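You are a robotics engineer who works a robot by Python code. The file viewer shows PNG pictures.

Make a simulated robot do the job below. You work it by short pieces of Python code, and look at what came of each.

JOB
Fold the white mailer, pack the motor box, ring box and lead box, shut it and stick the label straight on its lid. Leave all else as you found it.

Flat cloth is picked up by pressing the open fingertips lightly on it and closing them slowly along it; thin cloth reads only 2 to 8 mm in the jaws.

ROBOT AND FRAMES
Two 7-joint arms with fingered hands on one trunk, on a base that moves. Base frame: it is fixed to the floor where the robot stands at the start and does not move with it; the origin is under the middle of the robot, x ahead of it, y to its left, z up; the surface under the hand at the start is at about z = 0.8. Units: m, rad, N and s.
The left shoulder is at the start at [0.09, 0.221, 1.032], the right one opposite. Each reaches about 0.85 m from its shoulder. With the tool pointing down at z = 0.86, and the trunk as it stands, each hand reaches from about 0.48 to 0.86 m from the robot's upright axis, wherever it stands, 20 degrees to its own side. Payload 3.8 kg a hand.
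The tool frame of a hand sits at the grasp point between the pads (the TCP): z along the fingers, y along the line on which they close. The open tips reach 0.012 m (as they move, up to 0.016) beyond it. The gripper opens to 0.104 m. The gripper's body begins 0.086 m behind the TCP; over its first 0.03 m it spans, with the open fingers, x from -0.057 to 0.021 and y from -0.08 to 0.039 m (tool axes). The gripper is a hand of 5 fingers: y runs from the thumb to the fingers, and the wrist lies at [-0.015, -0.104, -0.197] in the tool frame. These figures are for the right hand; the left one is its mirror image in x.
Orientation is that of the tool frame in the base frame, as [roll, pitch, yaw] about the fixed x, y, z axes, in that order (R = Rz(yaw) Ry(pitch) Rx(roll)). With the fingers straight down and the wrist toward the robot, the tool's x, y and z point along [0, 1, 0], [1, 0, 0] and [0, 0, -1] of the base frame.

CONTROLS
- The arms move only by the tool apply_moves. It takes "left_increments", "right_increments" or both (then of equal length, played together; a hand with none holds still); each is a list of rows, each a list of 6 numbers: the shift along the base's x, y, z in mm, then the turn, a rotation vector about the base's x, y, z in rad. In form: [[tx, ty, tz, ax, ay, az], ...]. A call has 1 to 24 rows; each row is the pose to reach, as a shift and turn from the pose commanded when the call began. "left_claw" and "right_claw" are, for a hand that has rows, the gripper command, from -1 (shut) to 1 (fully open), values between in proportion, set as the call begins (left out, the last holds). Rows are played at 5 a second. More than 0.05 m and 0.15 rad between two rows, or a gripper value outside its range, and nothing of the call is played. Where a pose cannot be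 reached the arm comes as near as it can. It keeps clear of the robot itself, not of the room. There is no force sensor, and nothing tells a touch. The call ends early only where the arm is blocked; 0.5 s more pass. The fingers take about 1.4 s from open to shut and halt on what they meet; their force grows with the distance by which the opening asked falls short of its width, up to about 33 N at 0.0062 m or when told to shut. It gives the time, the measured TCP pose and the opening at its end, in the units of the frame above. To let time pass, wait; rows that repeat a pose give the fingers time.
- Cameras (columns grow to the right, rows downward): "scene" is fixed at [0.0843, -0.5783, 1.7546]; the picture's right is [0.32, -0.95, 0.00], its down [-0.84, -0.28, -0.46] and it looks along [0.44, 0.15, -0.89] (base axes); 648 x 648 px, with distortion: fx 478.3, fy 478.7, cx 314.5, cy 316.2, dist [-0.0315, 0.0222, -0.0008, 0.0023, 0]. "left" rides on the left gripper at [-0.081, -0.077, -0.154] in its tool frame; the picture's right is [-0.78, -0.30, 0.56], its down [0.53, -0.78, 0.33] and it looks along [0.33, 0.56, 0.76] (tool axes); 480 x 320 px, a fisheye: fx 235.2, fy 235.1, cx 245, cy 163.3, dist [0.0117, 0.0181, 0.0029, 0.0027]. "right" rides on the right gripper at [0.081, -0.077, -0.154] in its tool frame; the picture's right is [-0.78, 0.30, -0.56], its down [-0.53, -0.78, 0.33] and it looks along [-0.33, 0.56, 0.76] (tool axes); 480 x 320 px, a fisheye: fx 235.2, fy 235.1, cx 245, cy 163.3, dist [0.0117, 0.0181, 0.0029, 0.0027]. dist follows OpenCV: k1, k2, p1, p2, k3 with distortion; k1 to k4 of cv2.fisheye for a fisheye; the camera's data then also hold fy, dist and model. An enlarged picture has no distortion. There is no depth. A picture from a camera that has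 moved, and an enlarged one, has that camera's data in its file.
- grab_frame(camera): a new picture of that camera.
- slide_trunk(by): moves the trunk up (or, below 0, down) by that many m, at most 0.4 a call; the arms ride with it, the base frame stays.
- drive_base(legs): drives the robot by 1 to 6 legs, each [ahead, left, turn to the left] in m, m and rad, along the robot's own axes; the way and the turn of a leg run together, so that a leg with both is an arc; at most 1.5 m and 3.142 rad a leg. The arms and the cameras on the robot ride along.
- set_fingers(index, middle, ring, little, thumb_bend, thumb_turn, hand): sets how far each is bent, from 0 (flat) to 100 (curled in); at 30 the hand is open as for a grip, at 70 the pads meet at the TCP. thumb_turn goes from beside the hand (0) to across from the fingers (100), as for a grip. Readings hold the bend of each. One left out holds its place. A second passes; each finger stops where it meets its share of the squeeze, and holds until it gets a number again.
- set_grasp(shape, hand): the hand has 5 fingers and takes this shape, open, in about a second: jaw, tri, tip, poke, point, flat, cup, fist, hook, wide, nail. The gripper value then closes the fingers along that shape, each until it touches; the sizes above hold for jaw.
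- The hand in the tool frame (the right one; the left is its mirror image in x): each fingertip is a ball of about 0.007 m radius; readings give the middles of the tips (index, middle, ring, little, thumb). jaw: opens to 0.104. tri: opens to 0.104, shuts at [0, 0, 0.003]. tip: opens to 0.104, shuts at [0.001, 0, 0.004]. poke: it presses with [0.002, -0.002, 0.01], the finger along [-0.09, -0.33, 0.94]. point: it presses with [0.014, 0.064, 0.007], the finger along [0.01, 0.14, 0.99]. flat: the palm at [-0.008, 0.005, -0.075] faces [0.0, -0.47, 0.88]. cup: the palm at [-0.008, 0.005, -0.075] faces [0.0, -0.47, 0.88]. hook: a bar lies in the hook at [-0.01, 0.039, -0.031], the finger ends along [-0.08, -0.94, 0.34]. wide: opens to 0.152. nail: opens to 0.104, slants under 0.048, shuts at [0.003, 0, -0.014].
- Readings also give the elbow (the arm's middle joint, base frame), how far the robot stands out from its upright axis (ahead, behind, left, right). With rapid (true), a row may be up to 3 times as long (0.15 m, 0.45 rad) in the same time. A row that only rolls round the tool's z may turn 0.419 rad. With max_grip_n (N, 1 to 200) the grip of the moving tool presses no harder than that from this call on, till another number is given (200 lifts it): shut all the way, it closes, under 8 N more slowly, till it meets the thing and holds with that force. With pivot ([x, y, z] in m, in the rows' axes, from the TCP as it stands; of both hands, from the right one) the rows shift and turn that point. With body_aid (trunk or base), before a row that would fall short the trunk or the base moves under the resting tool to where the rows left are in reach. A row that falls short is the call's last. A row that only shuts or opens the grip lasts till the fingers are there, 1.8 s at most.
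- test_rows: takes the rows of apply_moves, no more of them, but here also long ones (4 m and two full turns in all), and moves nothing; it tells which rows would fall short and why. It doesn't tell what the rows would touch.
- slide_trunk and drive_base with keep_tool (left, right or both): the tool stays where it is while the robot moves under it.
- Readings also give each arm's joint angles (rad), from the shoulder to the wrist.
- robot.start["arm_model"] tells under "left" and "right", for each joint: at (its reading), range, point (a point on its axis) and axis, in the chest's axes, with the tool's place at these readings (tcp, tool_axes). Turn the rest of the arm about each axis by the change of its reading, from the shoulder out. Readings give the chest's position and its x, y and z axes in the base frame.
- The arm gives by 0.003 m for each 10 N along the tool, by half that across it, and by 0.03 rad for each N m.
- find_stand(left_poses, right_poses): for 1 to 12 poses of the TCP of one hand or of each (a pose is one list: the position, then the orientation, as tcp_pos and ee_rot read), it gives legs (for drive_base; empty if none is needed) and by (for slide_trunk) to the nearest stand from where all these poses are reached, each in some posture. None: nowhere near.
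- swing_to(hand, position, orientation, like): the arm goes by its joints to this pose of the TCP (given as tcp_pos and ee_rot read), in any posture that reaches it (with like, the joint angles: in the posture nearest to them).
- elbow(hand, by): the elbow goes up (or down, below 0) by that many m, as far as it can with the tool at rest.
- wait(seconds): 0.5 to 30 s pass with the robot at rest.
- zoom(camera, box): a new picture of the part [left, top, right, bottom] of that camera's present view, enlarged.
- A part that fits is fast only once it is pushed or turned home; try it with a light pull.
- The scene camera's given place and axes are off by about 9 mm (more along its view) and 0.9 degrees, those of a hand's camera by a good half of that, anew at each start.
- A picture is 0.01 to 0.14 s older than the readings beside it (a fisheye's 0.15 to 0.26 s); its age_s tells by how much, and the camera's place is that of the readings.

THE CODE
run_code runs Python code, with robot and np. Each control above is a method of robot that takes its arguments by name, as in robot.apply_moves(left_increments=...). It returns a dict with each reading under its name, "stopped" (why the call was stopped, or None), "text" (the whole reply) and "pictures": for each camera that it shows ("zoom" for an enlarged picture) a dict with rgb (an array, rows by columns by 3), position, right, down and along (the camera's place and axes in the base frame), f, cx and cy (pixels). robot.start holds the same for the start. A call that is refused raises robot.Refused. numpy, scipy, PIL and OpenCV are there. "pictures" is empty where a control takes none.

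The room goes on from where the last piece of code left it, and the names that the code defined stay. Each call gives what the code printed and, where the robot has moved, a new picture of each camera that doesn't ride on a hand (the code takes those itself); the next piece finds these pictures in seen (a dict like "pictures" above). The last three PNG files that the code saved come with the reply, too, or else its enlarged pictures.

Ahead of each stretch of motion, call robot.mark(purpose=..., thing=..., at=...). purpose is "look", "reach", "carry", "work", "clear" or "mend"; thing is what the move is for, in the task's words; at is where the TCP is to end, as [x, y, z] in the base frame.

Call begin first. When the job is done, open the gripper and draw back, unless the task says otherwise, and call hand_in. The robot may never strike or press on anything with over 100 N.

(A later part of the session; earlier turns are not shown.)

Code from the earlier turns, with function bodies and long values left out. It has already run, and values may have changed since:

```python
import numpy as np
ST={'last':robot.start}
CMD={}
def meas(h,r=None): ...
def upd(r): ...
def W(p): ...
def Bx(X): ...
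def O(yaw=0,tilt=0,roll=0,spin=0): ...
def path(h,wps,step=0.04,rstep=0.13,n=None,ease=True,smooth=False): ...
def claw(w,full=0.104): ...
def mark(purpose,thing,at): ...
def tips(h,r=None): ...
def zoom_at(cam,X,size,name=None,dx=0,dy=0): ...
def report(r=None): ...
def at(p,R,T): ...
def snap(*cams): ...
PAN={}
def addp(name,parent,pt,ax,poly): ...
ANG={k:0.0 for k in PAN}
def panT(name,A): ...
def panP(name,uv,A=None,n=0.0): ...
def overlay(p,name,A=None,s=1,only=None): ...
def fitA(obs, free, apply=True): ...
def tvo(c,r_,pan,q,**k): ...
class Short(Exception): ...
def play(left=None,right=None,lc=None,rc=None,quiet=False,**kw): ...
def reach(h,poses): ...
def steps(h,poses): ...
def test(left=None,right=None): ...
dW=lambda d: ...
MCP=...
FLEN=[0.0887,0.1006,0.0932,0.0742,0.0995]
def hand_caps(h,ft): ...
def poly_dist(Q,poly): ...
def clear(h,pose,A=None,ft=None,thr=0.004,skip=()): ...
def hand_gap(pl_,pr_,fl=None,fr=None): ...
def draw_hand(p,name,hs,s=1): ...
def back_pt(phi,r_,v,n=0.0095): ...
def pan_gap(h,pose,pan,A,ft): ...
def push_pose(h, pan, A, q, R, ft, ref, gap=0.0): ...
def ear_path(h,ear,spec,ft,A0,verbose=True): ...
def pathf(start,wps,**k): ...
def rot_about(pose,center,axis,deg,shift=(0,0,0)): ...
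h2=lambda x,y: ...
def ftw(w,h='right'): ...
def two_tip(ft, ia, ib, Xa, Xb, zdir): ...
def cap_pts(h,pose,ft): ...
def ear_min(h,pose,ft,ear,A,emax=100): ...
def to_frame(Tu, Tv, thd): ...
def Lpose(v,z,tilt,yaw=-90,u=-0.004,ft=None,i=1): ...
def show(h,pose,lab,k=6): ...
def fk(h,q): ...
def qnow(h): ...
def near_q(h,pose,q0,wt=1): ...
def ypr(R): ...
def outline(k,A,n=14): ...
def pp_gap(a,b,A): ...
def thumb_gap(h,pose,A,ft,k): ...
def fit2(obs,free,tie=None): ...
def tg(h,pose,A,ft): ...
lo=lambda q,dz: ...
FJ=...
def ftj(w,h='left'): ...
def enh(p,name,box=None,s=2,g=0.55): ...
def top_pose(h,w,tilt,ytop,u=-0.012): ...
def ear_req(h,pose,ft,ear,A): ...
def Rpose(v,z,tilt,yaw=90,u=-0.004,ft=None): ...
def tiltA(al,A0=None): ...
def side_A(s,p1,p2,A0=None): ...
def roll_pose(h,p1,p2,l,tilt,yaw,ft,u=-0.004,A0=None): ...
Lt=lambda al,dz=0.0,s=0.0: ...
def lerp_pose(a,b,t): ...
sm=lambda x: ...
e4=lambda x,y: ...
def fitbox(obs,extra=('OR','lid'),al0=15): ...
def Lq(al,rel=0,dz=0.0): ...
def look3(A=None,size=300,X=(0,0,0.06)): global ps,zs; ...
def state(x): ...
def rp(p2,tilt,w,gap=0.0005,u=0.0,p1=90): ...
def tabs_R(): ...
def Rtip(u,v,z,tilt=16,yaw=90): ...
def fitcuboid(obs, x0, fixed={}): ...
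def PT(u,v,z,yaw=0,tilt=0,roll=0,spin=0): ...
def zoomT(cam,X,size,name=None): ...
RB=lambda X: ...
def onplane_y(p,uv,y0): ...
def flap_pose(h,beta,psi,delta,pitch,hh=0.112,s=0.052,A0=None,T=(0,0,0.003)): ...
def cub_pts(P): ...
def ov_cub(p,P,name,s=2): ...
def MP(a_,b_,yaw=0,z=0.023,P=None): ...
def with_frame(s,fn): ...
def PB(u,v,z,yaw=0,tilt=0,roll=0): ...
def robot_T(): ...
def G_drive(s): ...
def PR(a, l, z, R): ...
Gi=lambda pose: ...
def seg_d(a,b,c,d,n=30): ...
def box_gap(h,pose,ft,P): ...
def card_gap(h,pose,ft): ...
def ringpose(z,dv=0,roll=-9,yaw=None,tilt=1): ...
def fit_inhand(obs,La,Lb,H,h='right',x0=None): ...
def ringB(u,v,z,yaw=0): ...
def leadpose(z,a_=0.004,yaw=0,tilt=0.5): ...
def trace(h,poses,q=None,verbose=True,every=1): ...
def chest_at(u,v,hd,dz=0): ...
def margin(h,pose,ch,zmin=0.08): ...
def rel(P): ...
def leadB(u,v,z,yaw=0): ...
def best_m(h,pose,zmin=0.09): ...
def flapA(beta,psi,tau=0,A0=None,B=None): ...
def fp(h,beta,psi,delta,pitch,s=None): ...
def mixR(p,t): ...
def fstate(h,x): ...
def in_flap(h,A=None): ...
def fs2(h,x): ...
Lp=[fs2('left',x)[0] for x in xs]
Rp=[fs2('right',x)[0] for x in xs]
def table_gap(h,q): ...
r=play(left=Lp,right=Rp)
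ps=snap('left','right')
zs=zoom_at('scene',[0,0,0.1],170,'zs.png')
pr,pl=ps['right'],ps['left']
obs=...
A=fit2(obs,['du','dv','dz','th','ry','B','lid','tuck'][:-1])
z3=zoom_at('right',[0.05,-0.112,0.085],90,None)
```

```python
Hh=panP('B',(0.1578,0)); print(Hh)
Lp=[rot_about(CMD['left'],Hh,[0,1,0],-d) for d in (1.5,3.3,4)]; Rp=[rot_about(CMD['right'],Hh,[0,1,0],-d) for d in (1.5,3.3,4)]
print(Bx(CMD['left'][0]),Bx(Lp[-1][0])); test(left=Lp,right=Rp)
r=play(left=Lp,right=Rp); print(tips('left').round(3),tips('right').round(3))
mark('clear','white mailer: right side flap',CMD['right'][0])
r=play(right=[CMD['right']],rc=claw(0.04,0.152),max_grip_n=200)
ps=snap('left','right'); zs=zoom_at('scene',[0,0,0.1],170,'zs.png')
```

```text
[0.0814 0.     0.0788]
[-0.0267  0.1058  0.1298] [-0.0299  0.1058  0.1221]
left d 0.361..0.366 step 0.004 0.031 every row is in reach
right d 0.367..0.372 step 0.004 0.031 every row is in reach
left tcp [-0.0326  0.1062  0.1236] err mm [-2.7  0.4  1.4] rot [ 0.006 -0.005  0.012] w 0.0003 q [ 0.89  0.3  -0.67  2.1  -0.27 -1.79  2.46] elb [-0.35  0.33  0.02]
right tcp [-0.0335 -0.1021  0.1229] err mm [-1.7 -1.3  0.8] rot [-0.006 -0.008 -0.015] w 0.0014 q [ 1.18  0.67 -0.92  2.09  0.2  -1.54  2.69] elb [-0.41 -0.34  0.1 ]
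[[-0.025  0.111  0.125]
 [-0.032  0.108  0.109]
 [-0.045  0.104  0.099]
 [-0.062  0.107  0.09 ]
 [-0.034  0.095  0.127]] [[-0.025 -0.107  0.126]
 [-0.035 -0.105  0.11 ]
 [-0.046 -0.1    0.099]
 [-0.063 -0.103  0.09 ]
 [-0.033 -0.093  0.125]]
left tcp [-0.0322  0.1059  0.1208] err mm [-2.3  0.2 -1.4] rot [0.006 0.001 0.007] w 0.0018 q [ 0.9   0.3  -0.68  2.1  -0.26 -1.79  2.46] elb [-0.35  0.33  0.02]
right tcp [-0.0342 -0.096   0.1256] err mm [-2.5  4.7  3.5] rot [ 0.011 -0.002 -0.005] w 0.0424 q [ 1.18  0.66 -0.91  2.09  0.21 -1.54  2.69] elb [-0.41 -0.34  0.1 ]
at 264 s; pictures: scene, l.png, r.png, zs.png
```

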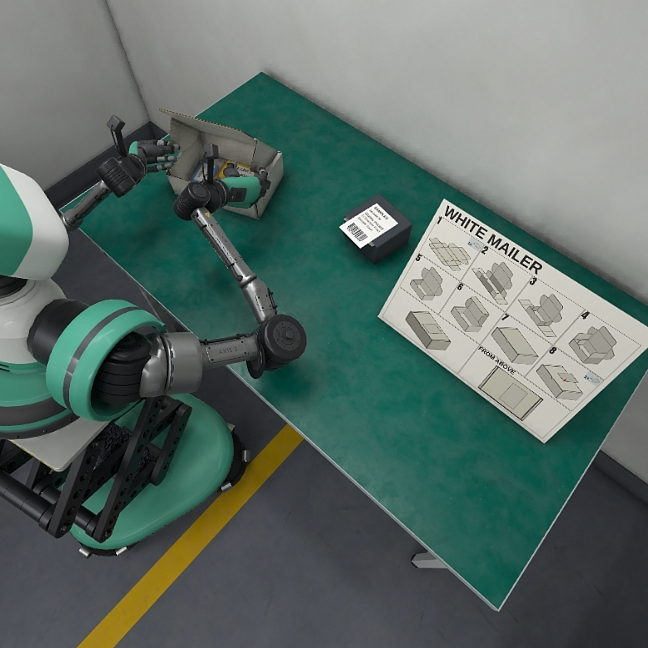

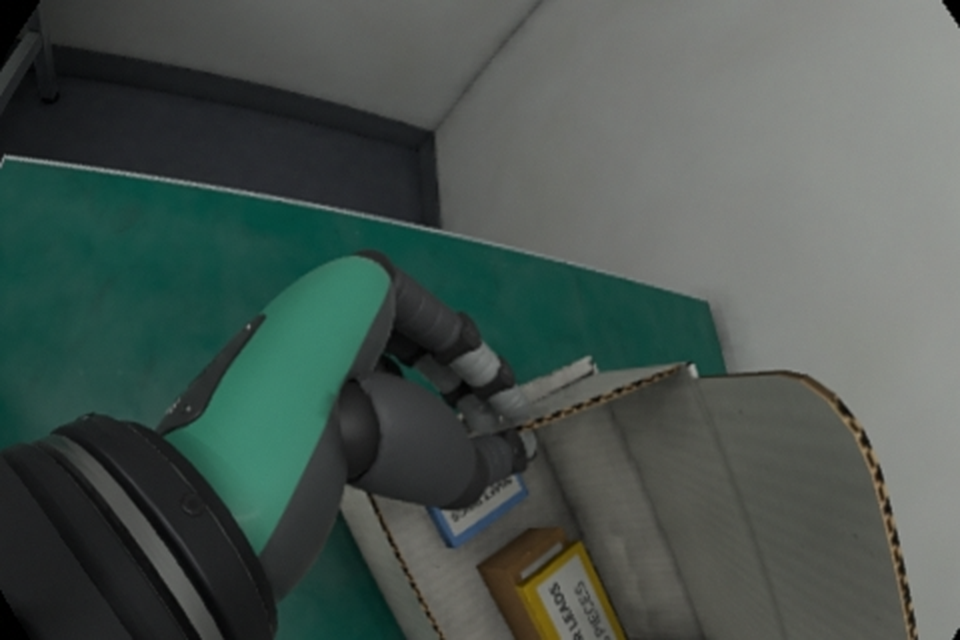

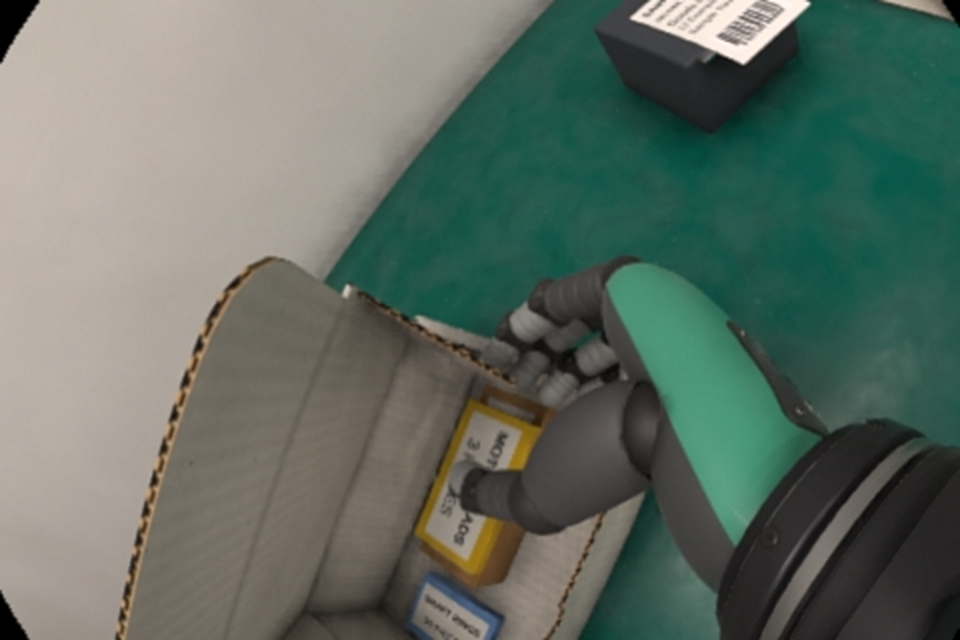

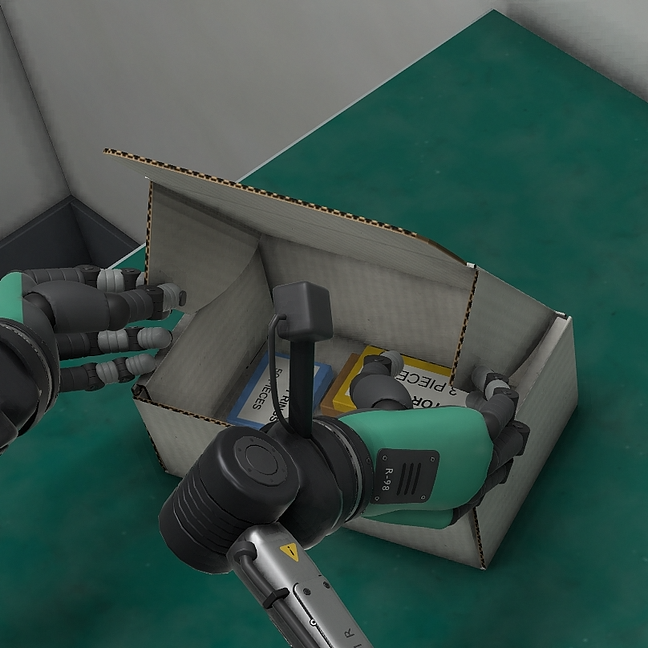

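```python
pr,pl=ps['right'],ps['left']
obs=[(zs,(483,570),'base',(-0.081,-0.122)),(zs,(578,407),'base',(0.081,-0.122)),(zs,(167,472),'base',(-0.081,0.122)),(zs,(133,398),'F',(-0.158,0.119)),(zs,(472,265),'lid',(0.314,-0.111)),(zs,(148,178),'lid',(0.314,0.111)),(zs,(566,315),'B',(0.158,-0.119)),(zs,(259,235),'B',(0.158,0.109)),
(pl,h2(692,368),'lid',(0.314,0.111)),(pr,h2(348,290),'lid',(0.314,-0.111)),(pl,h2(594,364),'B',(0.158,0.119))]
A=fitA(obs,['du','dv','th','B','lid']); beta=ANG['lid']+ANG['B']-90; print('beta',beta)
ANG.update(DL=99,DR=92)
print(in_flap('left'),in_flap('right')); print(tips('right').round(3)); print(clear('right',meas('right'),ANG,None,0.01))
overlay(ps['left'],'l.png',s=2); overlay(ps['right'],'r.png',s=2); overlay(zs,'zs.png',s=1)
print(MCP,FLEN); print({k:np.round(v,3).tolist() for k,v in list(FJ.items())[-1:]})
```

```text
{'du': 3.6, 'dv': -13.1, 'th': 0.6, 'B': 88.7, 'lid': 39.7} res mm [0.5 3.2 2.8 1.1 1.7 3.1 1.  3.4 2.  6.8 2.7]
frame in T [0.1656 0.0306 0.0007] 24.179829145551363
beta 38.4516001435515
[[ 0.1035  0.0548 -0.0209]
 [ 0.0936  0.0692 -0.0219]
 [ 0.0951  0.0868 -0.0201]
 [ 0.098   0.1044 -0.0266]
 [ 0.1084  0.0627 -0.0078]] [[ 0.0971  0.0565  0.0003]
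 [ 0.092   0.0729  0.0022]
 [ 0.0886  0.0882  0.0039]
 [ 0.095   0.1037 -0.001 ]
 [ 0.1208  0.0673  0.0525]]
[[-0.023 -0.108  0.12 ]
 [-0.033 -0.106  0.105]
 [-0.043 -0.104  0.093]
 [-0.059 -0.108  0.089]
 [-0.045 -0.056  0.133]]
F:l2+8 FR:l2+2 DR:i3-9 OR:l2-2 SR:l2-1 IR:l3-1
[[ 0.006  0.018 -0.068]
 [-0.011  0.018 -0.066]
 [-0.027  0.016 -0.068]
 [-0.042  0.012 -0.072]
 [ 0.    -0.032 -0.095]] [0.0887, 0.1006, 0.0932, 0.0742, 0.0955]
{0.151: [[-0.006, 0.082, -0.014], [0.011, 0.083, -0.013], [0.027, 0.084, -0.017], [0.045, 0.077, -0.037], [0.0, -0.083, -0.015]]}
at 264 s; pictures: l.png, r.png, zs.png
```

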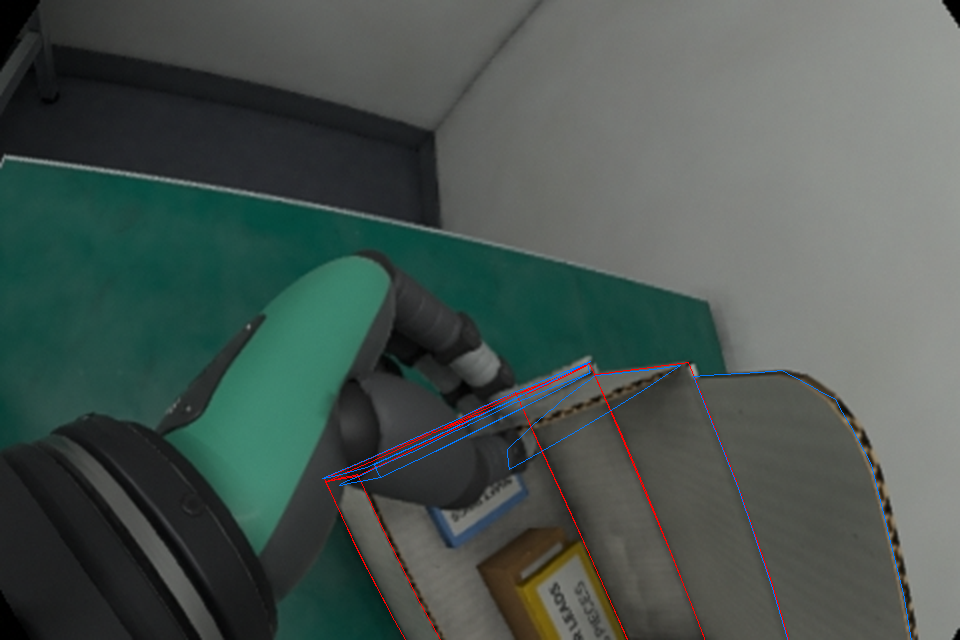

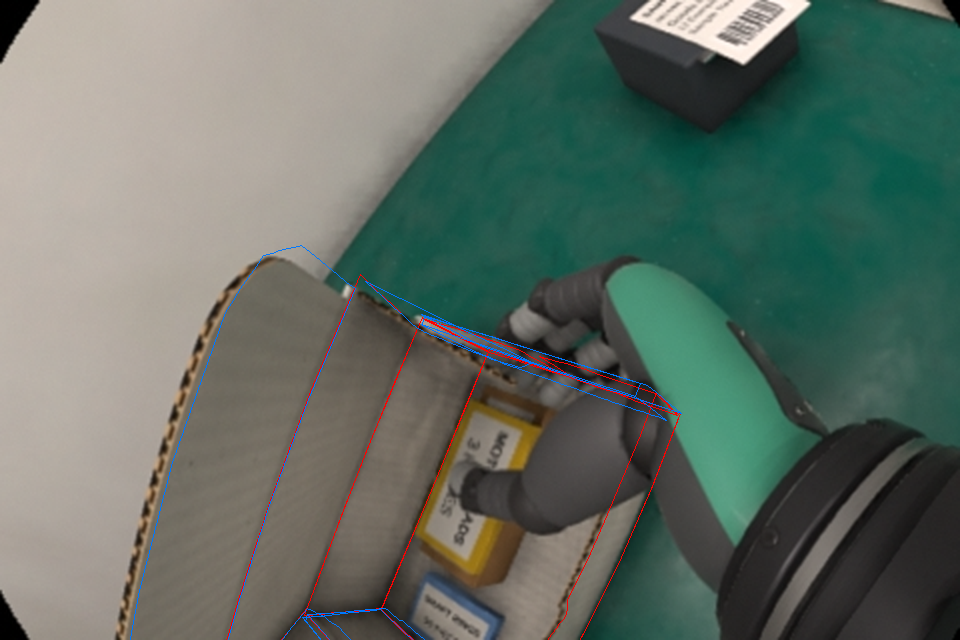

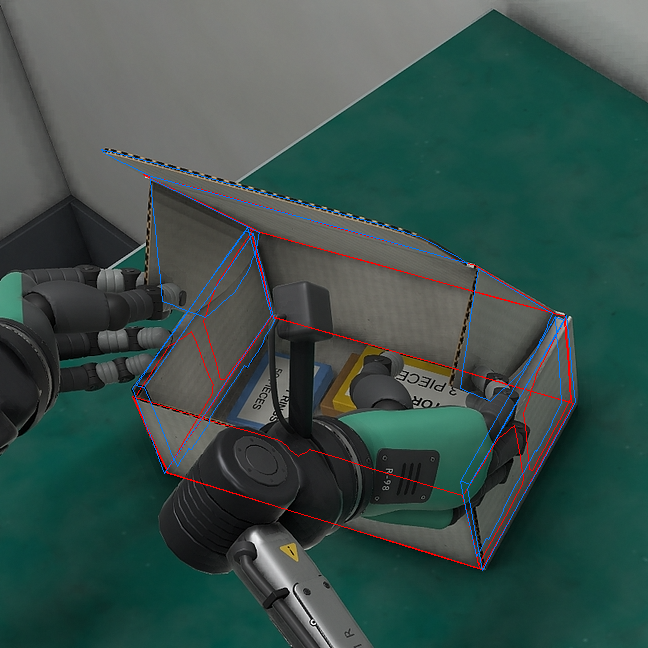

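```python
ANG.update(DL=87,DR=94)
it=tips('right')[0]; m0=meas('right'); base=(m0[0],CMD['right'][1])
s1=rot_about(base,it,[0,1,0],7,shift=(0,0.000,0)); s2=rot_about(base,it,[0,1,0],14,shift=(0,-0.004,0.0)); s3=rot_about(base,it,[0,1,0],16,shift=(-0.002,-0.016,0.001)); s4=rot_about(base,it,[0,1,0],16,shift=(-0.012,-0.03,0.008))
ftn=np.array(ST['last']['right_fingertips']); A_=dict(ANG,DR=87)
for p in (base,s1,s2,s3,s4): print(Bx(p[0]).round(3),Bx(ftn@p[1].T+p[0])[3].round(3),clear('right',p,A_,ftn,0.012))
# flat hand model (to be replaced by readings)
ftF=np.array([[0.012,0.094,-0.026],[-0.011,0.105,-0.019],[-0.033,0.098,-0.025],[-0.053,0.078,-0.037],[0.042,0.0,-0.05]])
def tuckA(beta,tau): return dict(ANG,lid=beta+90-ANG['B'],tuck=tau,DL=87,DR=87)
def tuck_pose(beta,tau,st,v,tilt,yaw,ft,gap=0.0,roll=0):
    A=tuckA(beta,tau); R,t=panT('tuck',A); X=R@np.array([0.313+st,v,0.001-0.0085])+t; n=-R[:,2]
    pose=at(X,O(yaw,tilt,roll),ft[1])
    for _ in range(6):
        d,nm,Q=pan_gap('right',pose,'tuck',A,ft); pose=(pose[0]-dW(n)*(d-gap),pose[1])
    return pose,A,f'{nm} s={Q[0]-0.313:.3f}'
K,A_,info=tuck_pose(38.5,0,0.05,-0.02,20,15,ftF); print(Bx(K[0]),info,hand_gap(CMD['left'],K,None,ftF),clear('right',K,A_,ftF,0.02))
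Kup=(K[0]+dW([-0.035,-0.015,0.035]),K[1]); print(Bx(Kup[0]))
def mix(p,t): return (W(p),lerp_pose(s4,Kup,t)[1])
Rp=[s1,s2,s3,s4]+pathf(s4,[mix([-0.10,-0.135,0.17],0.15),mix([-0.15,-0.11,0.23],0.55),Kup],step=0.035,smooth=True)
for p in Rp[4:]: print(Bx(p[0]).round(3),clear('right',p,A_,ftn,0.03),'|',clear('right',p,A_,ftj(0.104,'right'),0.03),hand_gap(CMD['left'],p))
test(right=Rp); print(clear('right',Kup,A_,ftF,0.05))
```

```text
[-0.039 -0.083  0.126] [-0.059 -0.108  0.089] F:l2+9 FR:l2+3 DR:i3-8 OR:l2-1 SR:l2-1 IR:l3-1
[-0.038 -0.083  0.127] [-0.063 -0.108  0.093] FR:l2+8 DR:i3-8 OR:l2+4 SR:l3+4 IR:l3+4
[-0.037 -0.087  0.129] [-0.065 -0.112  0.098] DR:i3-8 OR:r2+9 SR:l3+9 IR:l3+9
[-0.038 -0.099  0.131] [-0.068 -0.124  0.101] DR:m3+1 OR:r3+11 SR:r3+11 IR:r3+12
[-0.048 -0.113  0.138] [-0.078 -0.138  0.108] 
[-0.115  -0.0332  0.2038] l2 s=0.080 wrist-cam 85 tuck:l2-0
[-0.15   -0.0482  0.2388]
[-0.069 -0.123  0.149] DR:i3+26 |  wrist-wrist 160
[-0.088 -0.132  0.161]  |  wrist-wrist 174
[-0.102 -0.135  0.171]  |  wrist-wrist 183
[-0.112 -0.134  0.182]  |  wrist-wrist 188
[-0.123 -0.132  0.194]  |  wrist-t3 189
[-0.133 -0.128  0.205]  |  wrist-t3 184
[-0.141 -0.123  0.215]  |  wrist-t3 179
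[-0.147 -0.118  0.224]  |  wrist-t3 175
[-0.15  -0.112  0.229]  |  wrist-t3 171
[-0.15  -0.105  0.232]  |  wrist-t3 167
[-0.151 -0.098  0.234]  |  wrist-t3 163
[-0.151 -0.09   0.235]  | tuck:i3+27 wrist-t3 158
[-0.151 -0.082  0.237]  | tuck:i3+25 wrist-cam 153
[-0.151 -0.074  0.238]  | tuck:m3+24 wrist-cam 146
[-0.151 -0.066  0.238]  | tuck:r3+23 wrist-cam 140
[-0.15  -0.057  0.239]  | tuck:r3+21 wrist-cam 134
[-0.15  -0.048  0.239]  | tuck:r3+19 wrist-cam 129
right d 0.301..0.397 step 0.026 0.127 every row is in reach
tuck:m3+26
at 264 s; pictures: scene
```

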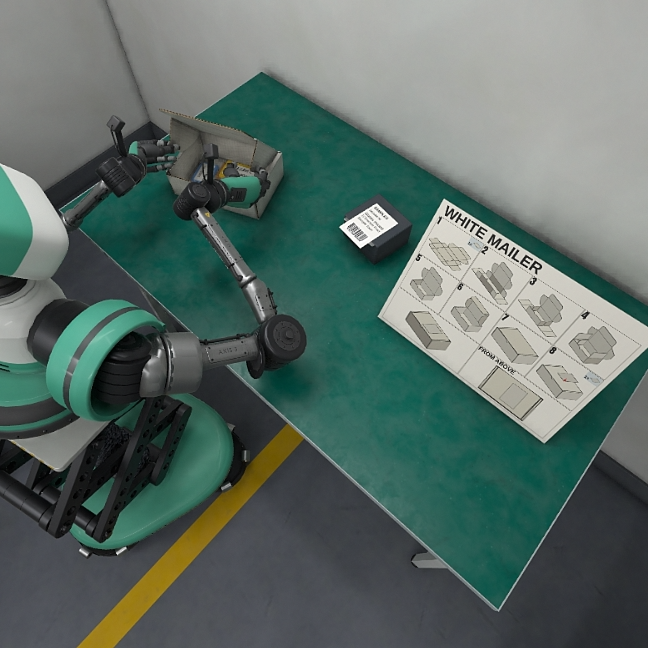

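```python
r=play(right=[s1,s2,s3,s4])
ps=snap('left','right'); zs=zoom_at('scene',[0,0,0.1],170,'zs.png'); print(tips('left').round(3))
```

```text
left tcp [-0.0344  0.1184  0.1223] err mm [-2.1 -0.8  0.1] rot [0.003 0.001 0.006] w 0.0 q [ 0.89  0.3  -0.67  2.1  -0.26 -1.79  2.46] elb [-0.35  0.35  0.02]
right tcp [-0.0517 -0.1132  0.1347] err mm [-3.3 -0.7 -2.9] rot [0.003 0.002 0.001] w 0.0407 q [ 1.28  0.65 -0.79  2.01  0.55 -1.76  2.5 ] elb [-0.4  -0.32  0.12]
[[-0.027  0.121  0.125]
 [-0.034  0.12   0.11 ]
 [-0.049  0.115  0.099]
 [-0.064  0.119  0.09 ]
 [-0.036  0.108  0.124]]
at 266 s; pictures: scene, l.png, r.png, zs.png
```

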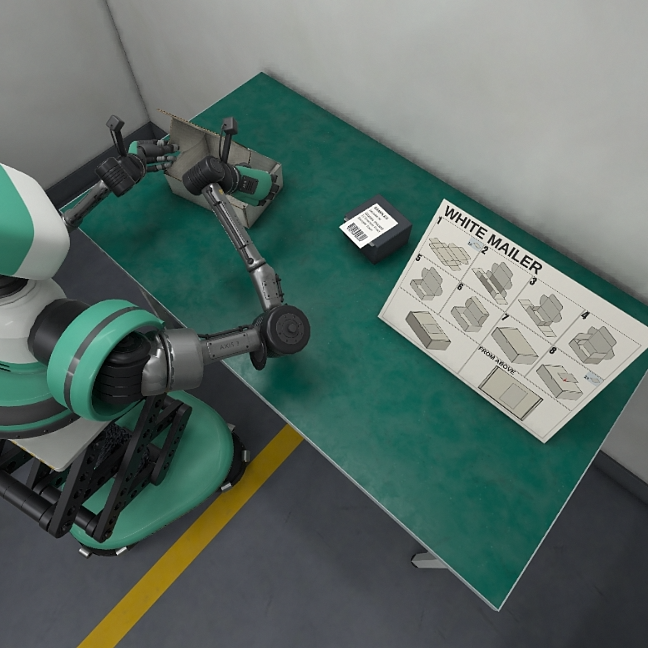

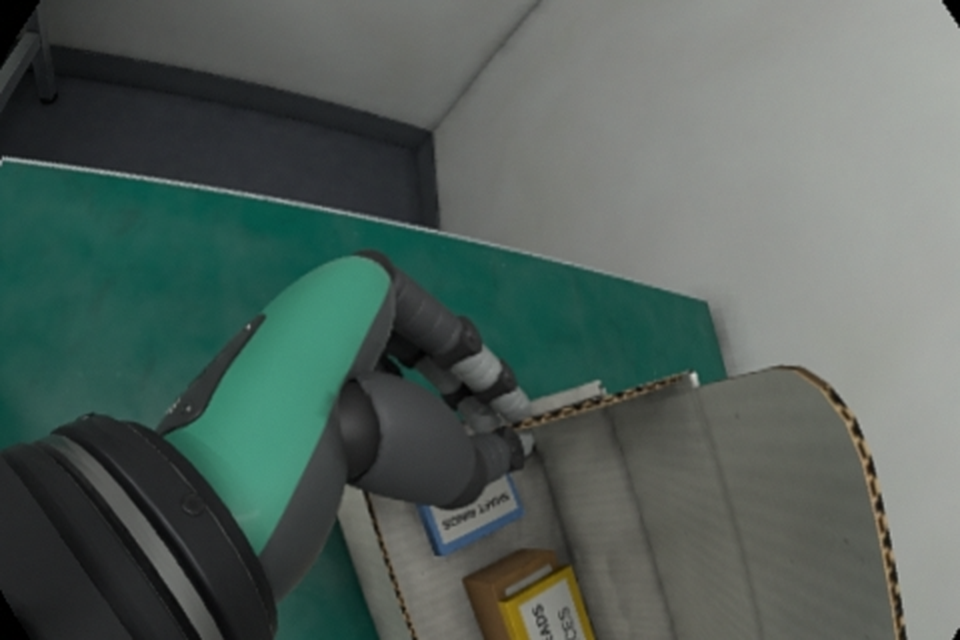

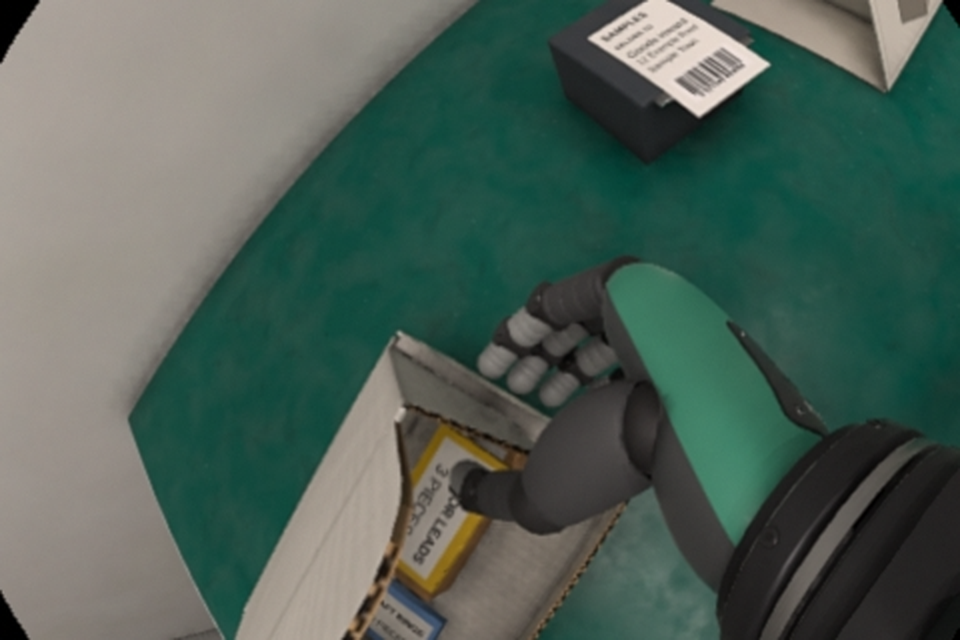

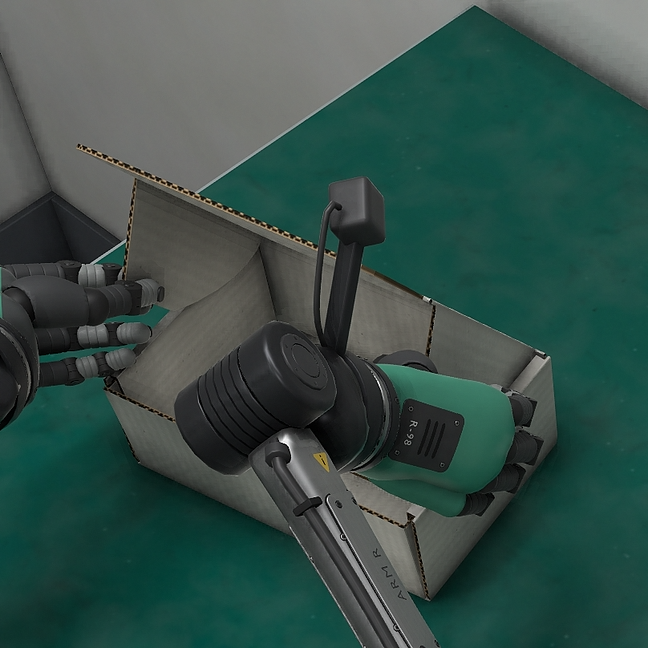

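```python
pr,pl=ps['right'],ps['left']
obs=[(zs,(430,600),'base',(-0.081,-0.122)),(zs,(556,444),'base',(0.081,-0.122)),(zs,(139,462),'base',(-0.081,0.122)),(zs,(105,389),'F',(-0.158,0.119)),(zs,(429,299),'lid',(0.314,-0.111)),(zs,(132,175),'lid',(0.314,0.111)),(zs,(546,353),'B',(0.158,-0.119)),(zs,(259,247),'B',(0.158,0.109)),(zs,(411,520),'F',(-0.158,-0.119)),
(pl,h2(696,378),'lid',(0.314,0.111)),(pr,h2(400,413),'lid',(0.314,-0.111)),(pl,h2(603,390),'B',(0.158,0.119)),(pr,h2(395,336),'B',(0.158,-0.119))]
A=fitA(obs,['du','dv','th','B','lid']); beta=ANG['lid']+ANG['B']-90; print('beta',beta)
ANG.update(DL=87,DR=87); A_=dict(ANG)
print(in_flap('left')); print(clear('right',meas('right'),ANG,None,0.03))
K,_,info=tuck_pose(beta,0,0.05,0.0,20,20,ftF); print(Bx(K[0]),info,hand_gap(CMD['left'],K,None,ftF))
Kup=(K[0]+dW([-0.035,-0.015,0.035]),K[1]); s4=CMD['right']; c=Bx(s4[0]); print(c)
def mix(p,t): return (W(p),lerp_pose(s4,Kup,t)[1])
Rp=path('right',[mix(c+[-0.05,-0.02,0.02],0.08),mix(c+[-0.10,-0.005,0.08],0.55),Kup],step=0.035,rstep=0.14,smooth=True)
for p in Rp: print(Bx(p[0]).round(3),clear('right',p,A_,ftn,0.03),'|',clear('right',p,A_,ftj(0.07,'right'),0.03),hand_gap(CMD['left'],p))
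test(right=Rp); print(clear('right',Kup,A_,ftF,0.05))
overlay(ps['left'],'l.png',s=2); overlay(ps['right'],'r.png',s=2); overlay(zs,'zs.png',s=1)
```

```text
{'du': -15.7, 'dv': -3.1, 'th': -8.1, 'B': 90.6, 'lid': 37.5} res mm [1.4 4.6 2.3 1.1 1.8 4.  1.8 6.4 2.8 2.5 7.6 3.8 5.4]
frame in T [0.1525 0.0213 0.0007] 16.081774105364236
beta 38.09776577282821
[[ 0.1023  0.0562 -0.0075]
 [ 0.0949  0.0711 -0.0054]
 [ 0.0952  0.0879  0.0029]
 [ 0.0975  0.1057  0.0017]
 [ 0.1062  0.0616  0.0064]]
FR:r3+25 DR:t2+3 OR:r3+20 SR:r3+21 IR:r3+24
[-0.1152 -0.0212  0.2042] l2 s=0.081 wrist-t2 58
[-0.017  -0.113   0.1375]
[-0.044 -0.125  0.147] DR:t3+10 | DR:t3+23 wrist-wrist 156
[-0.065 -0.133  0.156] DR:t3+27 |  wrist-wrist 165
[-0.076 -0.134  0.165]  |  wrist-wrist 170
[-0.085 -0.134  0.175]  |  wrist-wrist 175
[-0.093 -0.133  0.185]  |  wrist-t3 177
[-0.1   -0.131  0.194]  |  wrist-t3 173
[-0.106 -0.127  0.204]  |  wrist-t3 169
[-0.112 -0.123  0.212]  |  wrist-t3 165
[-0.117 -0.118  0.218]  |  wrist-t3 161
[-0.122 -0.111  0.223] tuck:i2+26 | tuck:i2+24 wrist-t3 156
[-0.128 -0.102  0.227] tuck:i2+22 | tuck:i2+17 wrist-t3 148
[-0.133 -0.09   0.231] tuck:m2+21 | tuck:m2+14 wrist-t3 139
[-0.138 -0.078  0.234] tuck:m2+21 | tuck:m2+13 wrist-t3 129
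[-0.143 -0.064  0.237] tuck:m2+25 | tuck:m2+18 wrist-t3 118
[-0.147 -0.05   0.238] tuck:m2+29 | tuck:m2+23 wrist-t3 106
[-0.15  -0.036  0.239]  | tuck:m2+27 wrist-t3 95
right d 0.300..0.357 step 0.031 0.137 every row is in reach
tuck:m3+26
at 266 s; pictures: scene, l.png, r.png, zs.png
```

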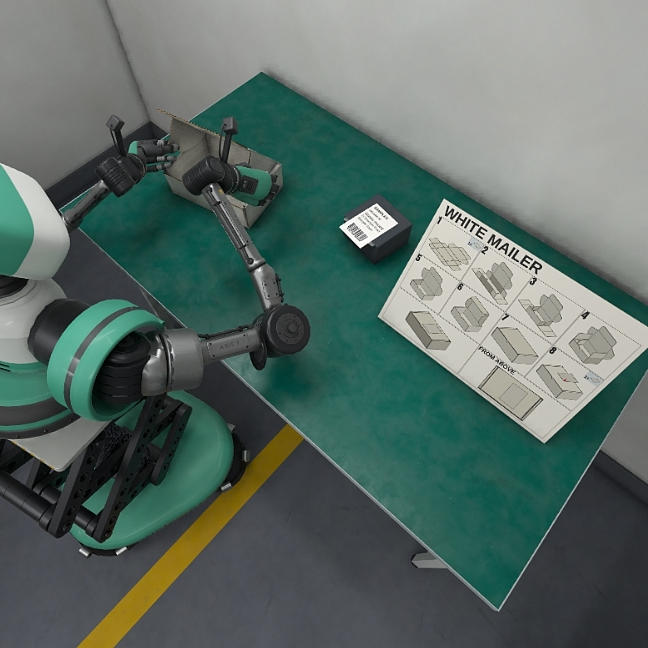

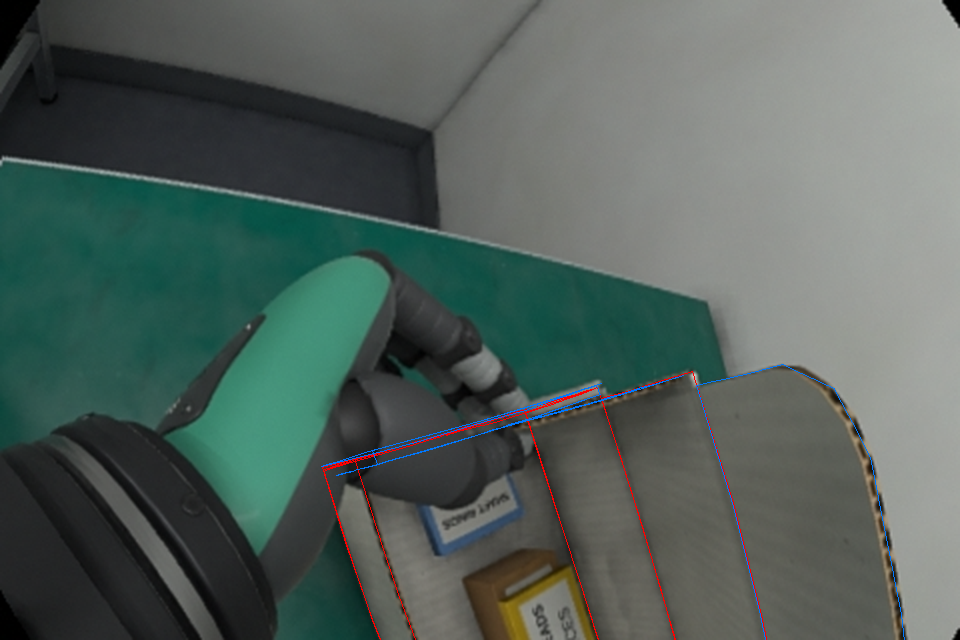

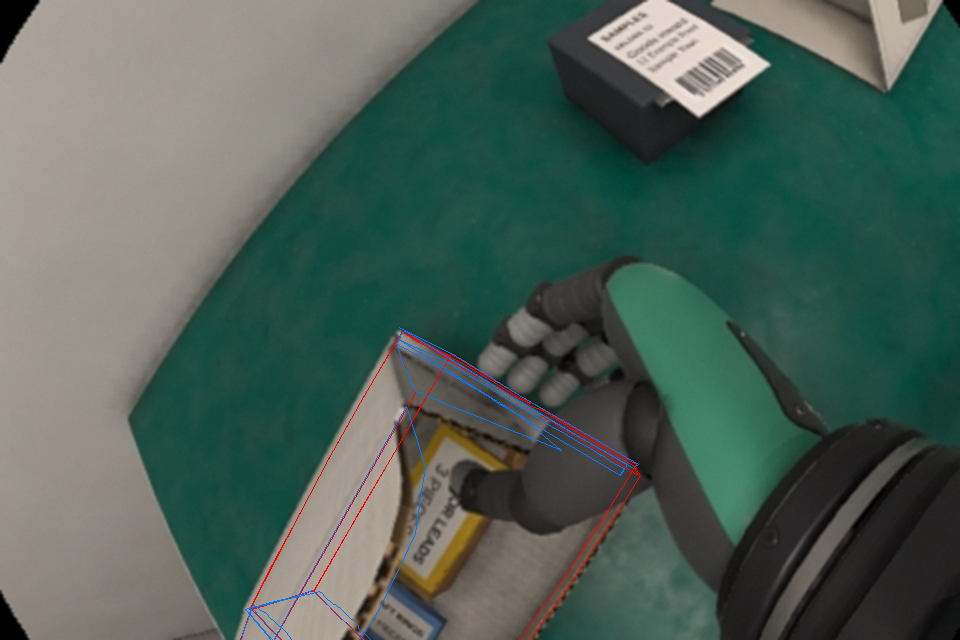

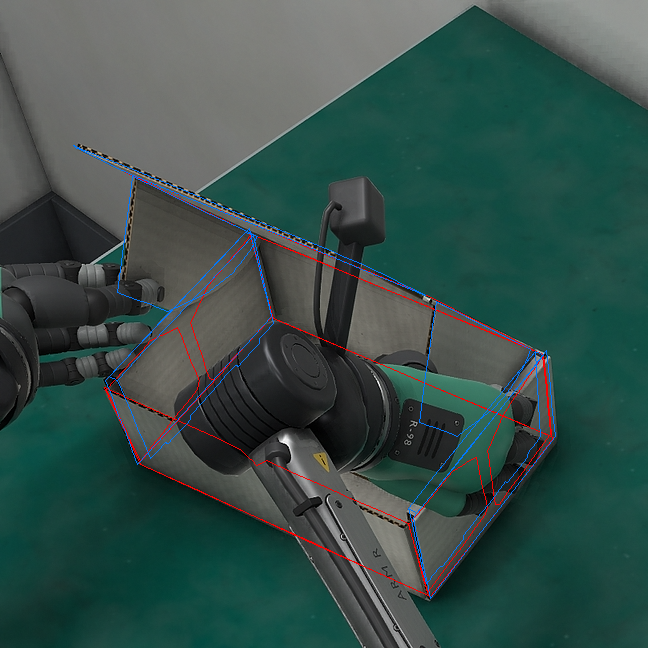

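```python
import inspect
look3(size=330,X=(0,0,0.10))
report()
for k,v in PAN.items(): print(k,v[0],np.round(v[1],4) if v[1] is not None else None,v[2],np.round(v[3],4).tolist())
print(ST['last']['text'])
```

```text
left tcp [-0.0356  0.1177  0.1223] err mm [-2.  -1.1  0.1] rot [0.003 0.001 0.006] w 0.0 q [ 0.89  0.3  -0.67  2.1  -0.26 -1.79  2.46] elb [-0.38  0.3   0.02]
right tcp [-0.0202 -0.1141  0.1347] err mm [-3.2 -1.1 -2.9] rot [0.003 0.002 0.001] w 0.0407 q [ 1.28  0.65 -0.79  2.01  0.55 -1.76  2.5 ] elb [-0.34 -0.37  0.12]
base None [0.    0.    0.001] [1. 0. 0.] [[-0.08, -0.1205, 0.001], [0.08, -0.1205, 0.001], [0.08, 0.1205, 0.001], [-0.08, 0.1205, 0.001]]
F base [-0.08   0.     0.001] [0. 1. 0.] [[-0.08, -0.119, 0.001], [-0.1578, -0.119, 0.001], [-0.1578, -0.011, 0.001], [-0.147, 0.0, 0.001], [-0.1578, 0.011, 0.001], [-0.1578, 0.119, 0.001], [-0.08, 0.119, 0.001]]
B base [0.08  0.    0.001] [ 0. -1.  0.] [[0.08, -0.119, 0.001], [0.1578, -0.119, 0.001], [0.1578, 0.119, 0.001], [0.08, 0.119, 0.001]]
lid B [0.1578 0.     0.001 ] [ 0. -1.  0.] [[0.1578, -0.111, 0.001], [0.314, -0.111, 0.001], [0.314, 0.111, 0.001], [0.1578, 0.111, 0.001]]
tuck lid [0.313 0.    0.001] [ 0. -1.  0.] [[0.313, -0.106, 0.001], [0.366, -0.106, 0.001], [0.381, -0.099, 0.001], [0.386, -0.085, 0.001], [0.386, 0.085, 0.001], [0.381, 0.099, 0.001], [0.366, 0.106, 0.001], [0.313, 0.106, 0.001]]
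FL F [0.     0.1185 0.001 ] [1. 0. 0.] [[-0.083, 0.119, 0.001], [-0.083, 0.19, 0.001], [-0.087, 0.194, 0.001], [-0.1397, 0.194, 0.001], [-0.1524, 0.169, 0.001], [-0.156, 0.119, 0.001]]
BL B [0.     0.1185 0.001 ] [1. 0. 0.] [[0.083, 0.119, 0.001], [0.083, 0.19, 0.001], [0.087, 0.194, 0.001], [0.1397, 0.194, 0.001], [0.1524, 0.169, 0.001], [0.156, 0.119, 0.001]]
DL lid [0.     0.1105 0.001 ] [1. 0. 0.] [[0.161, 0.111, 0.001], [0.163, 0.122, 0.001], [0.172, 0.139, 0.001], [0.19, 0.157, 0.001], [0.2265, 0.1797, 0.001], [0.2825, 0.1797, 0.001], [0.307, 0.111, 0.001]]
OL base [0.    0.121 0.001] [1. 0. 0.] [[-0.081, 0.121, 0.001], [-0.081, 0.201, 0.001], [0.081, 0.201, 0.001], [0.081, 0.121, 0.001]]
SL OL [0.     0.2005 0.001 ] [1. 0. 0.] [[-0.077, 0.2005, 0.001], [-0.077, 0.207, 0.001], [0.077, 0.207, 0.001], [0.077, 0.2005, 0.001]]
IL SL [0.    0.207 0.001] [1. 0. 0.] [[-0.077, 0.207, 0.001], [-0.074, 0.284, 0.001], [-0.057, 0.284, 0.001], [-0.055, 0.287, 0.001], [-0.029, 0.287, 0.001], [-0.027, 0.284, 0.001], [0.027, 0.284, 0.001], [0.029, 0.287, 0.001], [0.055, 0.287, 0.001], [0.057, 0.284, 0.001], [0.074, 0.284, 0.001], [0.077, 0.207, 0.001]]
FR F [ 0.     -0.1185  0.001 ] [-1.  0.  0.] [[-0.083, -0.119, 0.001], [-0.083, -0.19, 0.001], [-0.087, -0.194, 0.001], [-0.1397, -0.194, 0.001], [-0.1524, -0.169, 0.001], [-0.156, -0.119, 0.001]]
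BR B [ 0.     -0.1185  0.001 ] [-1.  0.  0.] [[0.083, -0.119, 0.001], [0.083, -0.19, 0.001], [0.087, -0.194, 0.001], [0.1397, -0.194, 0.001], [0.1524, -0.169, 0.001], [0.156, -0.119, 0.001]]
DR lid [ 0.     -0.1105  0.001 ] [-1.  0.  0.] [[0.161, -0.111, 0.001], [0.163, -0.122, 0.001], [0.172, -0.139, 0.001], [0.19, -0.157, 0.001], [0.2265, -0.1797, 0.001], [0.2825, -0.1797, 0.001], [0.307, -0.111, 0.001]]
OR base [ 0.    -0.121  0.001] [-1.  0.  0.] [[-0.081, -0.121, 0.001], [-0.081, -0.201, 0.001], [0.081, -0.201, 0.001], [0.081, -0.121, 0.001]]
SR OR [ 0.     -0.2005  0.001 ] [-1.  0.  0.] [[-0.077, -0.2005, 0.001], [-0.077, -0.207, 0.001], [0.077, -0.207, 0.001], [0.077, -0.2005, 0.001]]
IR SR [ 0.    -0.207  0.001] [-1.  0.  0.] [[-0.077, -0.207, 0.001], [-0.074, -0.284, 0.001], [-0.057, -0.284, 0.001], [-0.055, -0.287, 0.001], [-0.029, -0.287, 0.001], [-0.027, -0.284, 0.001], [0.027, -0.284, 0.001], [0.029, -0.287, 0.001], [0.055, -0.287, 0.001], [0.057, -0.284, 0.001], [0.074, -0.284, 0.001], [0.077, -0.207, 0.001]]
clock: 265.5
left_tcp_pos: [0.8394, 0.0443, 0.9212]
left_ee_rot: [-2.455, 1.051, -2.935]
left_gripper_width: 0.0
left_shape: jaw
left_bend: [71.0, 70.0, 72.0, 72.0, 68.0, 100.0]
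left_fingertips: [[-0.0061, 0.0038, 0.0043], [0.0105, 0.0058, 0.0042], [0.0272, -0.0007, -0.0012], [0.0418, 0.001, -0.0117], [0.0004, -0.0101, 0.0027]]
left_joint angles: [0.892, 0.302, -0.67, 2.105, -0.257, -1.787, 2.461]
left_elbow: [0.5352, 0.2871, 0.818]
right_tcp_pos: [0.811, -0.1862, 0.9336]
right_ee_rot: [-2.555, -0.777, -0.254]
right_gripper_width: 0.0407
right_shape: wide
right_bend: [55.0, 55.0, 55.0, 54.0, 54.0, 100.0]
right_fingertips: [[0.006, 0.0271, 0.0039], [-0.0112, 0.0263, 0.0046], [-0.0266, 0.0281, -0.0001], [-0.0432, 0.0305, -0.0124], [0.0001, -0.0288, 0.0029]]
right_joint angles: [1.283, 0.649, -0.792, 2.012, 0.545, -1.758, 2.501]
right_elbow: [0.4529, -0.3791, 0.92]
right joints allow a turn about the tool's z of: [0.698, -6.283]
trunk travel left (down, up): [-0.129, 0.327]
robot x, y, heading: [0.2148, 0.0508, -0.175]
stands out: [0.654, 0.361, 0.357, 0.457]
chest position: [0.2651, 0.0401, 1.0472]
chest axes: [[0.9464, -0.1673, -0.2763], [0.1741, 0.9847, 0.0002], [0.2721, -0.0483, 0.9611]]
at 266 s; pictures: l.png, r.png, zs.png
```

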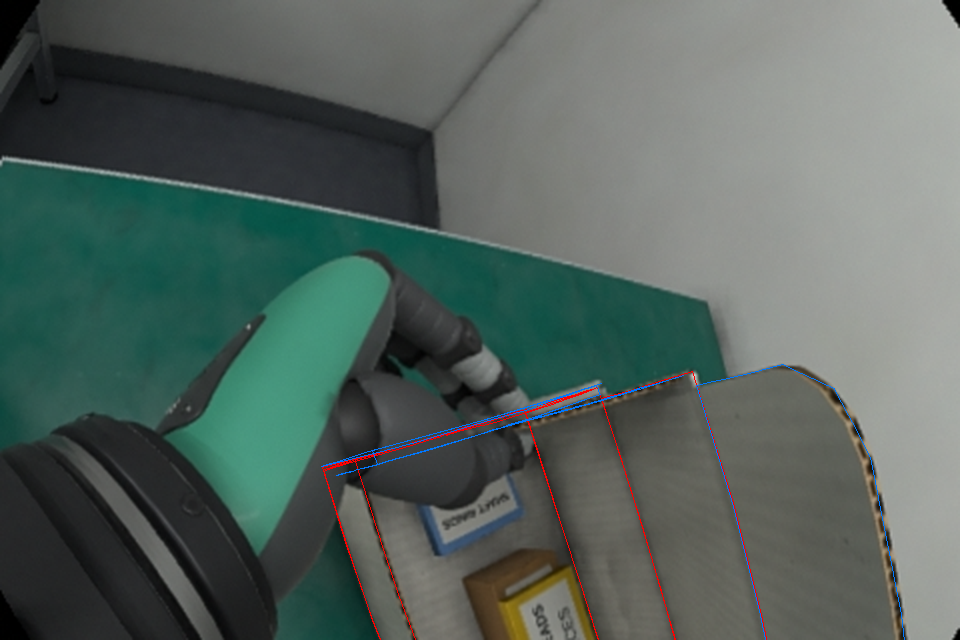

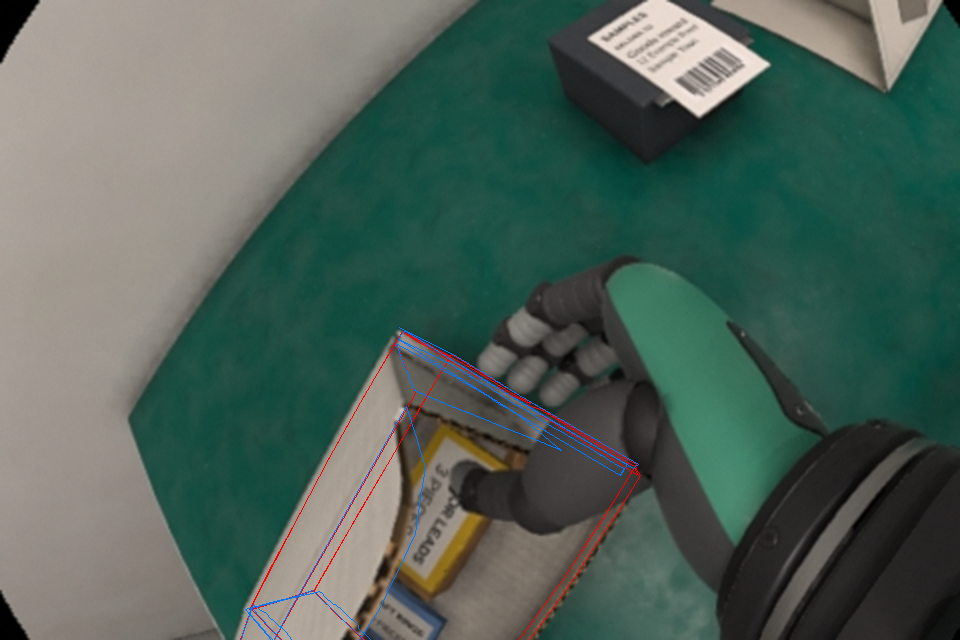

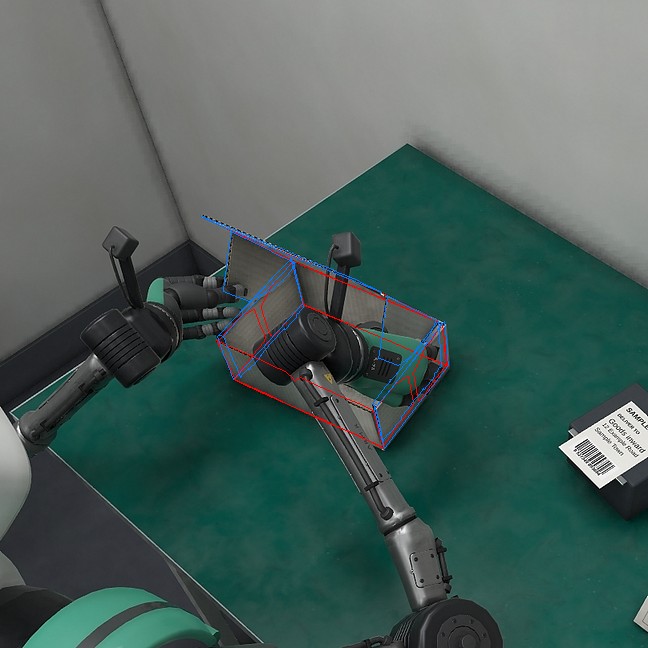

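```python
print(len(Rp)); 
for p in Rp: print(Bx(p[0]).round(3), clear('right',p,thr=0.006), '|', hand_gap(CMD['left'],p))
test(right=Rp)
print(Bx(Kup[0]), ftF)
for tau in (0,20,40,50,60,70,80): print(tau, clear('left',meas('left'),tuckA(37.5,tau),thr=0.03,skip=[k for k in PAN if k not in ('tuck',)]))
```

```text
16
[-0.044 -0.125  0.147]  | wrist-wrist 156
[-0.065 -0.133  0.156]  | wrist-wrist 165
[-0.076 -0.134  0.165]  | wrist-wrist 170
[-0.085 -0.134  0.175]  | wrist-wrist 175
[-0.093 -0.133  0.185]  | wrist-t3 177
[-0.1   -0.131  0.194]  | wrist-t3 173
[-0.106 -0.127  0.204]  | wrist-t3 169
[-0.112 -0.123  0.212]  | wrist-t3 165
[-0.117 -0.118  0.218]  | wrist-t3 161
[-0.122 -0.111  0.223]  | wrist-t3 156
[-0.128 -0.102  0.227]  | wrist-t3 148
[-0.133 -0.09   0.231]  | wrist-t3 139
[-0.138 -0.078  0.234]  | wrist-t3 129
[-0.143 -0.064  0.237]  | wrist-t3 118
[-0.147 -0.05   0.238]  | wrist-t3 106
[-0.15  -0.036  0.239]  | wrist-t3 95
right d 0.300..0.357 step 0.031 0.137 every row is in reach
[-0.1502 -0.0362  0.2392] [[ 0.012  0.094 -0.026]
 [-0.011  0.105 -0.019]
 [-0.033  0.098 -0.025]
 [-0.053  0.078 -0.037]
 [ 0.042  0.    -0.05 ]]
0 
20 
40 
50 
60 tuck:t1+26
70 tuck:t1+18
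80 tuck:t1+11
at 266 s; pictures: scene
```

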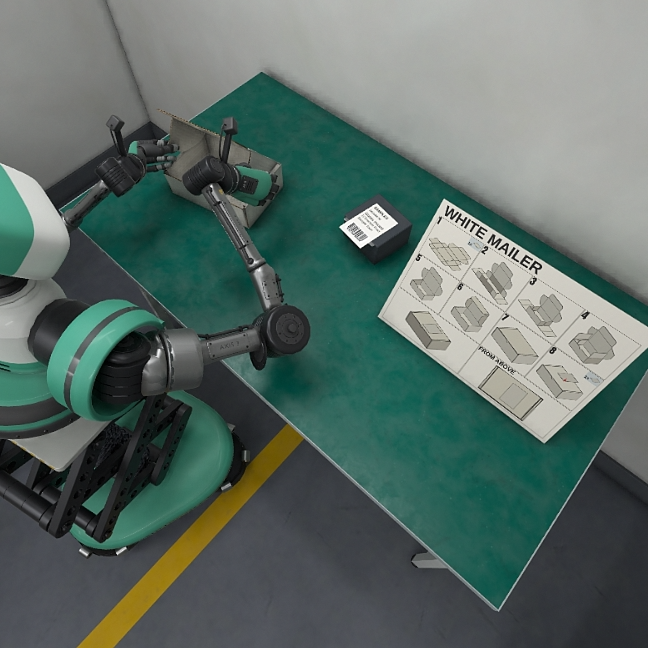

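```python
mark('reach','mailer tuck flap',Kup[0])
Rp2=path('right',[Rp[1],Rp[5],Rp[9],Rp[-1]],step=0.04,rstep=0.135,smooth=True)
print(len(Rp2),[clear('right',p,thr=0.006) for p in Rp2]); test(right=Rp2)
play(right=Rp)
r=upd(robot.set_grasp(shape='flat',hand='right')); report()
print(r['right_fingertips'],r['right_bend']); print(tips('right').round(3))
look3(size=330,X=(0,0,0.12))
```

```text
17 ['', '', '', '', '', '', '', '', '', '', '', '', '', '', '', '', '']
right d 0.300..0.355 step 0.034 0.127 every row is in reach
left tcp [-0.0356  0.1182  0.1224] err mm [-2.  -0.6  0.2] rot [0.002 0.001 0.004] w 0.0 q [ 0.89  0.3  -0.67  2.1  -0.26 -1.79  2.46] elb [-0.38  0.3   0.02]
right tcp [-0.1512 -0.0347  0.2403] err mm [-1.   1.5  1. ] rot [-0.005 -0.003  0.   ] w 0.0398 q [ 1.68  0.71 -0.87  2.27  0.94 -1.62  0.97] elb [-0.32 -0.38  0.22]
left tcp [-0.0355  0.1182  0.1224] err mm [-1.9 -0.6  0.2] rot [0.002 0.001 0.004] w 0.0 q [ 0.89  0.3  -0.67  2.1  -0.26 -1.79  2.46] elb [-0.38  0.3   0.02]
right tcp [-0.1512 -0.035   0.2404] err mm [-1.   1.2  1.1] rot [-0.001 -0.003 -0.001] w 0.0959 q [ 1.68  0.72 -0.87  2.27  0.94 -1.62  0.97] elb [-0.32 -0.39  0.21]
[[0.0108, 0.0925, -0.0198], [-0.0114, 0.1026, -0.0151], [-0.0319, 0.0944, -0.0204], [-0.0539, 0.0714, -0.0326], [0.046, 0.0537, -0.0465]] [5.0, 2.0, 3.0, 8.0, 34.0, 21.0]
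[[-0.08   0.003  0.291]
 [-0.062 -0.015  0.29 ]
 [-0.064 -0.037  0.292]
 [-0.08  -0.067  0.296]
 [-0.135  0.02   0.302]]
at 270 s; pictures: scene, l.png, r.png, zs.png
```

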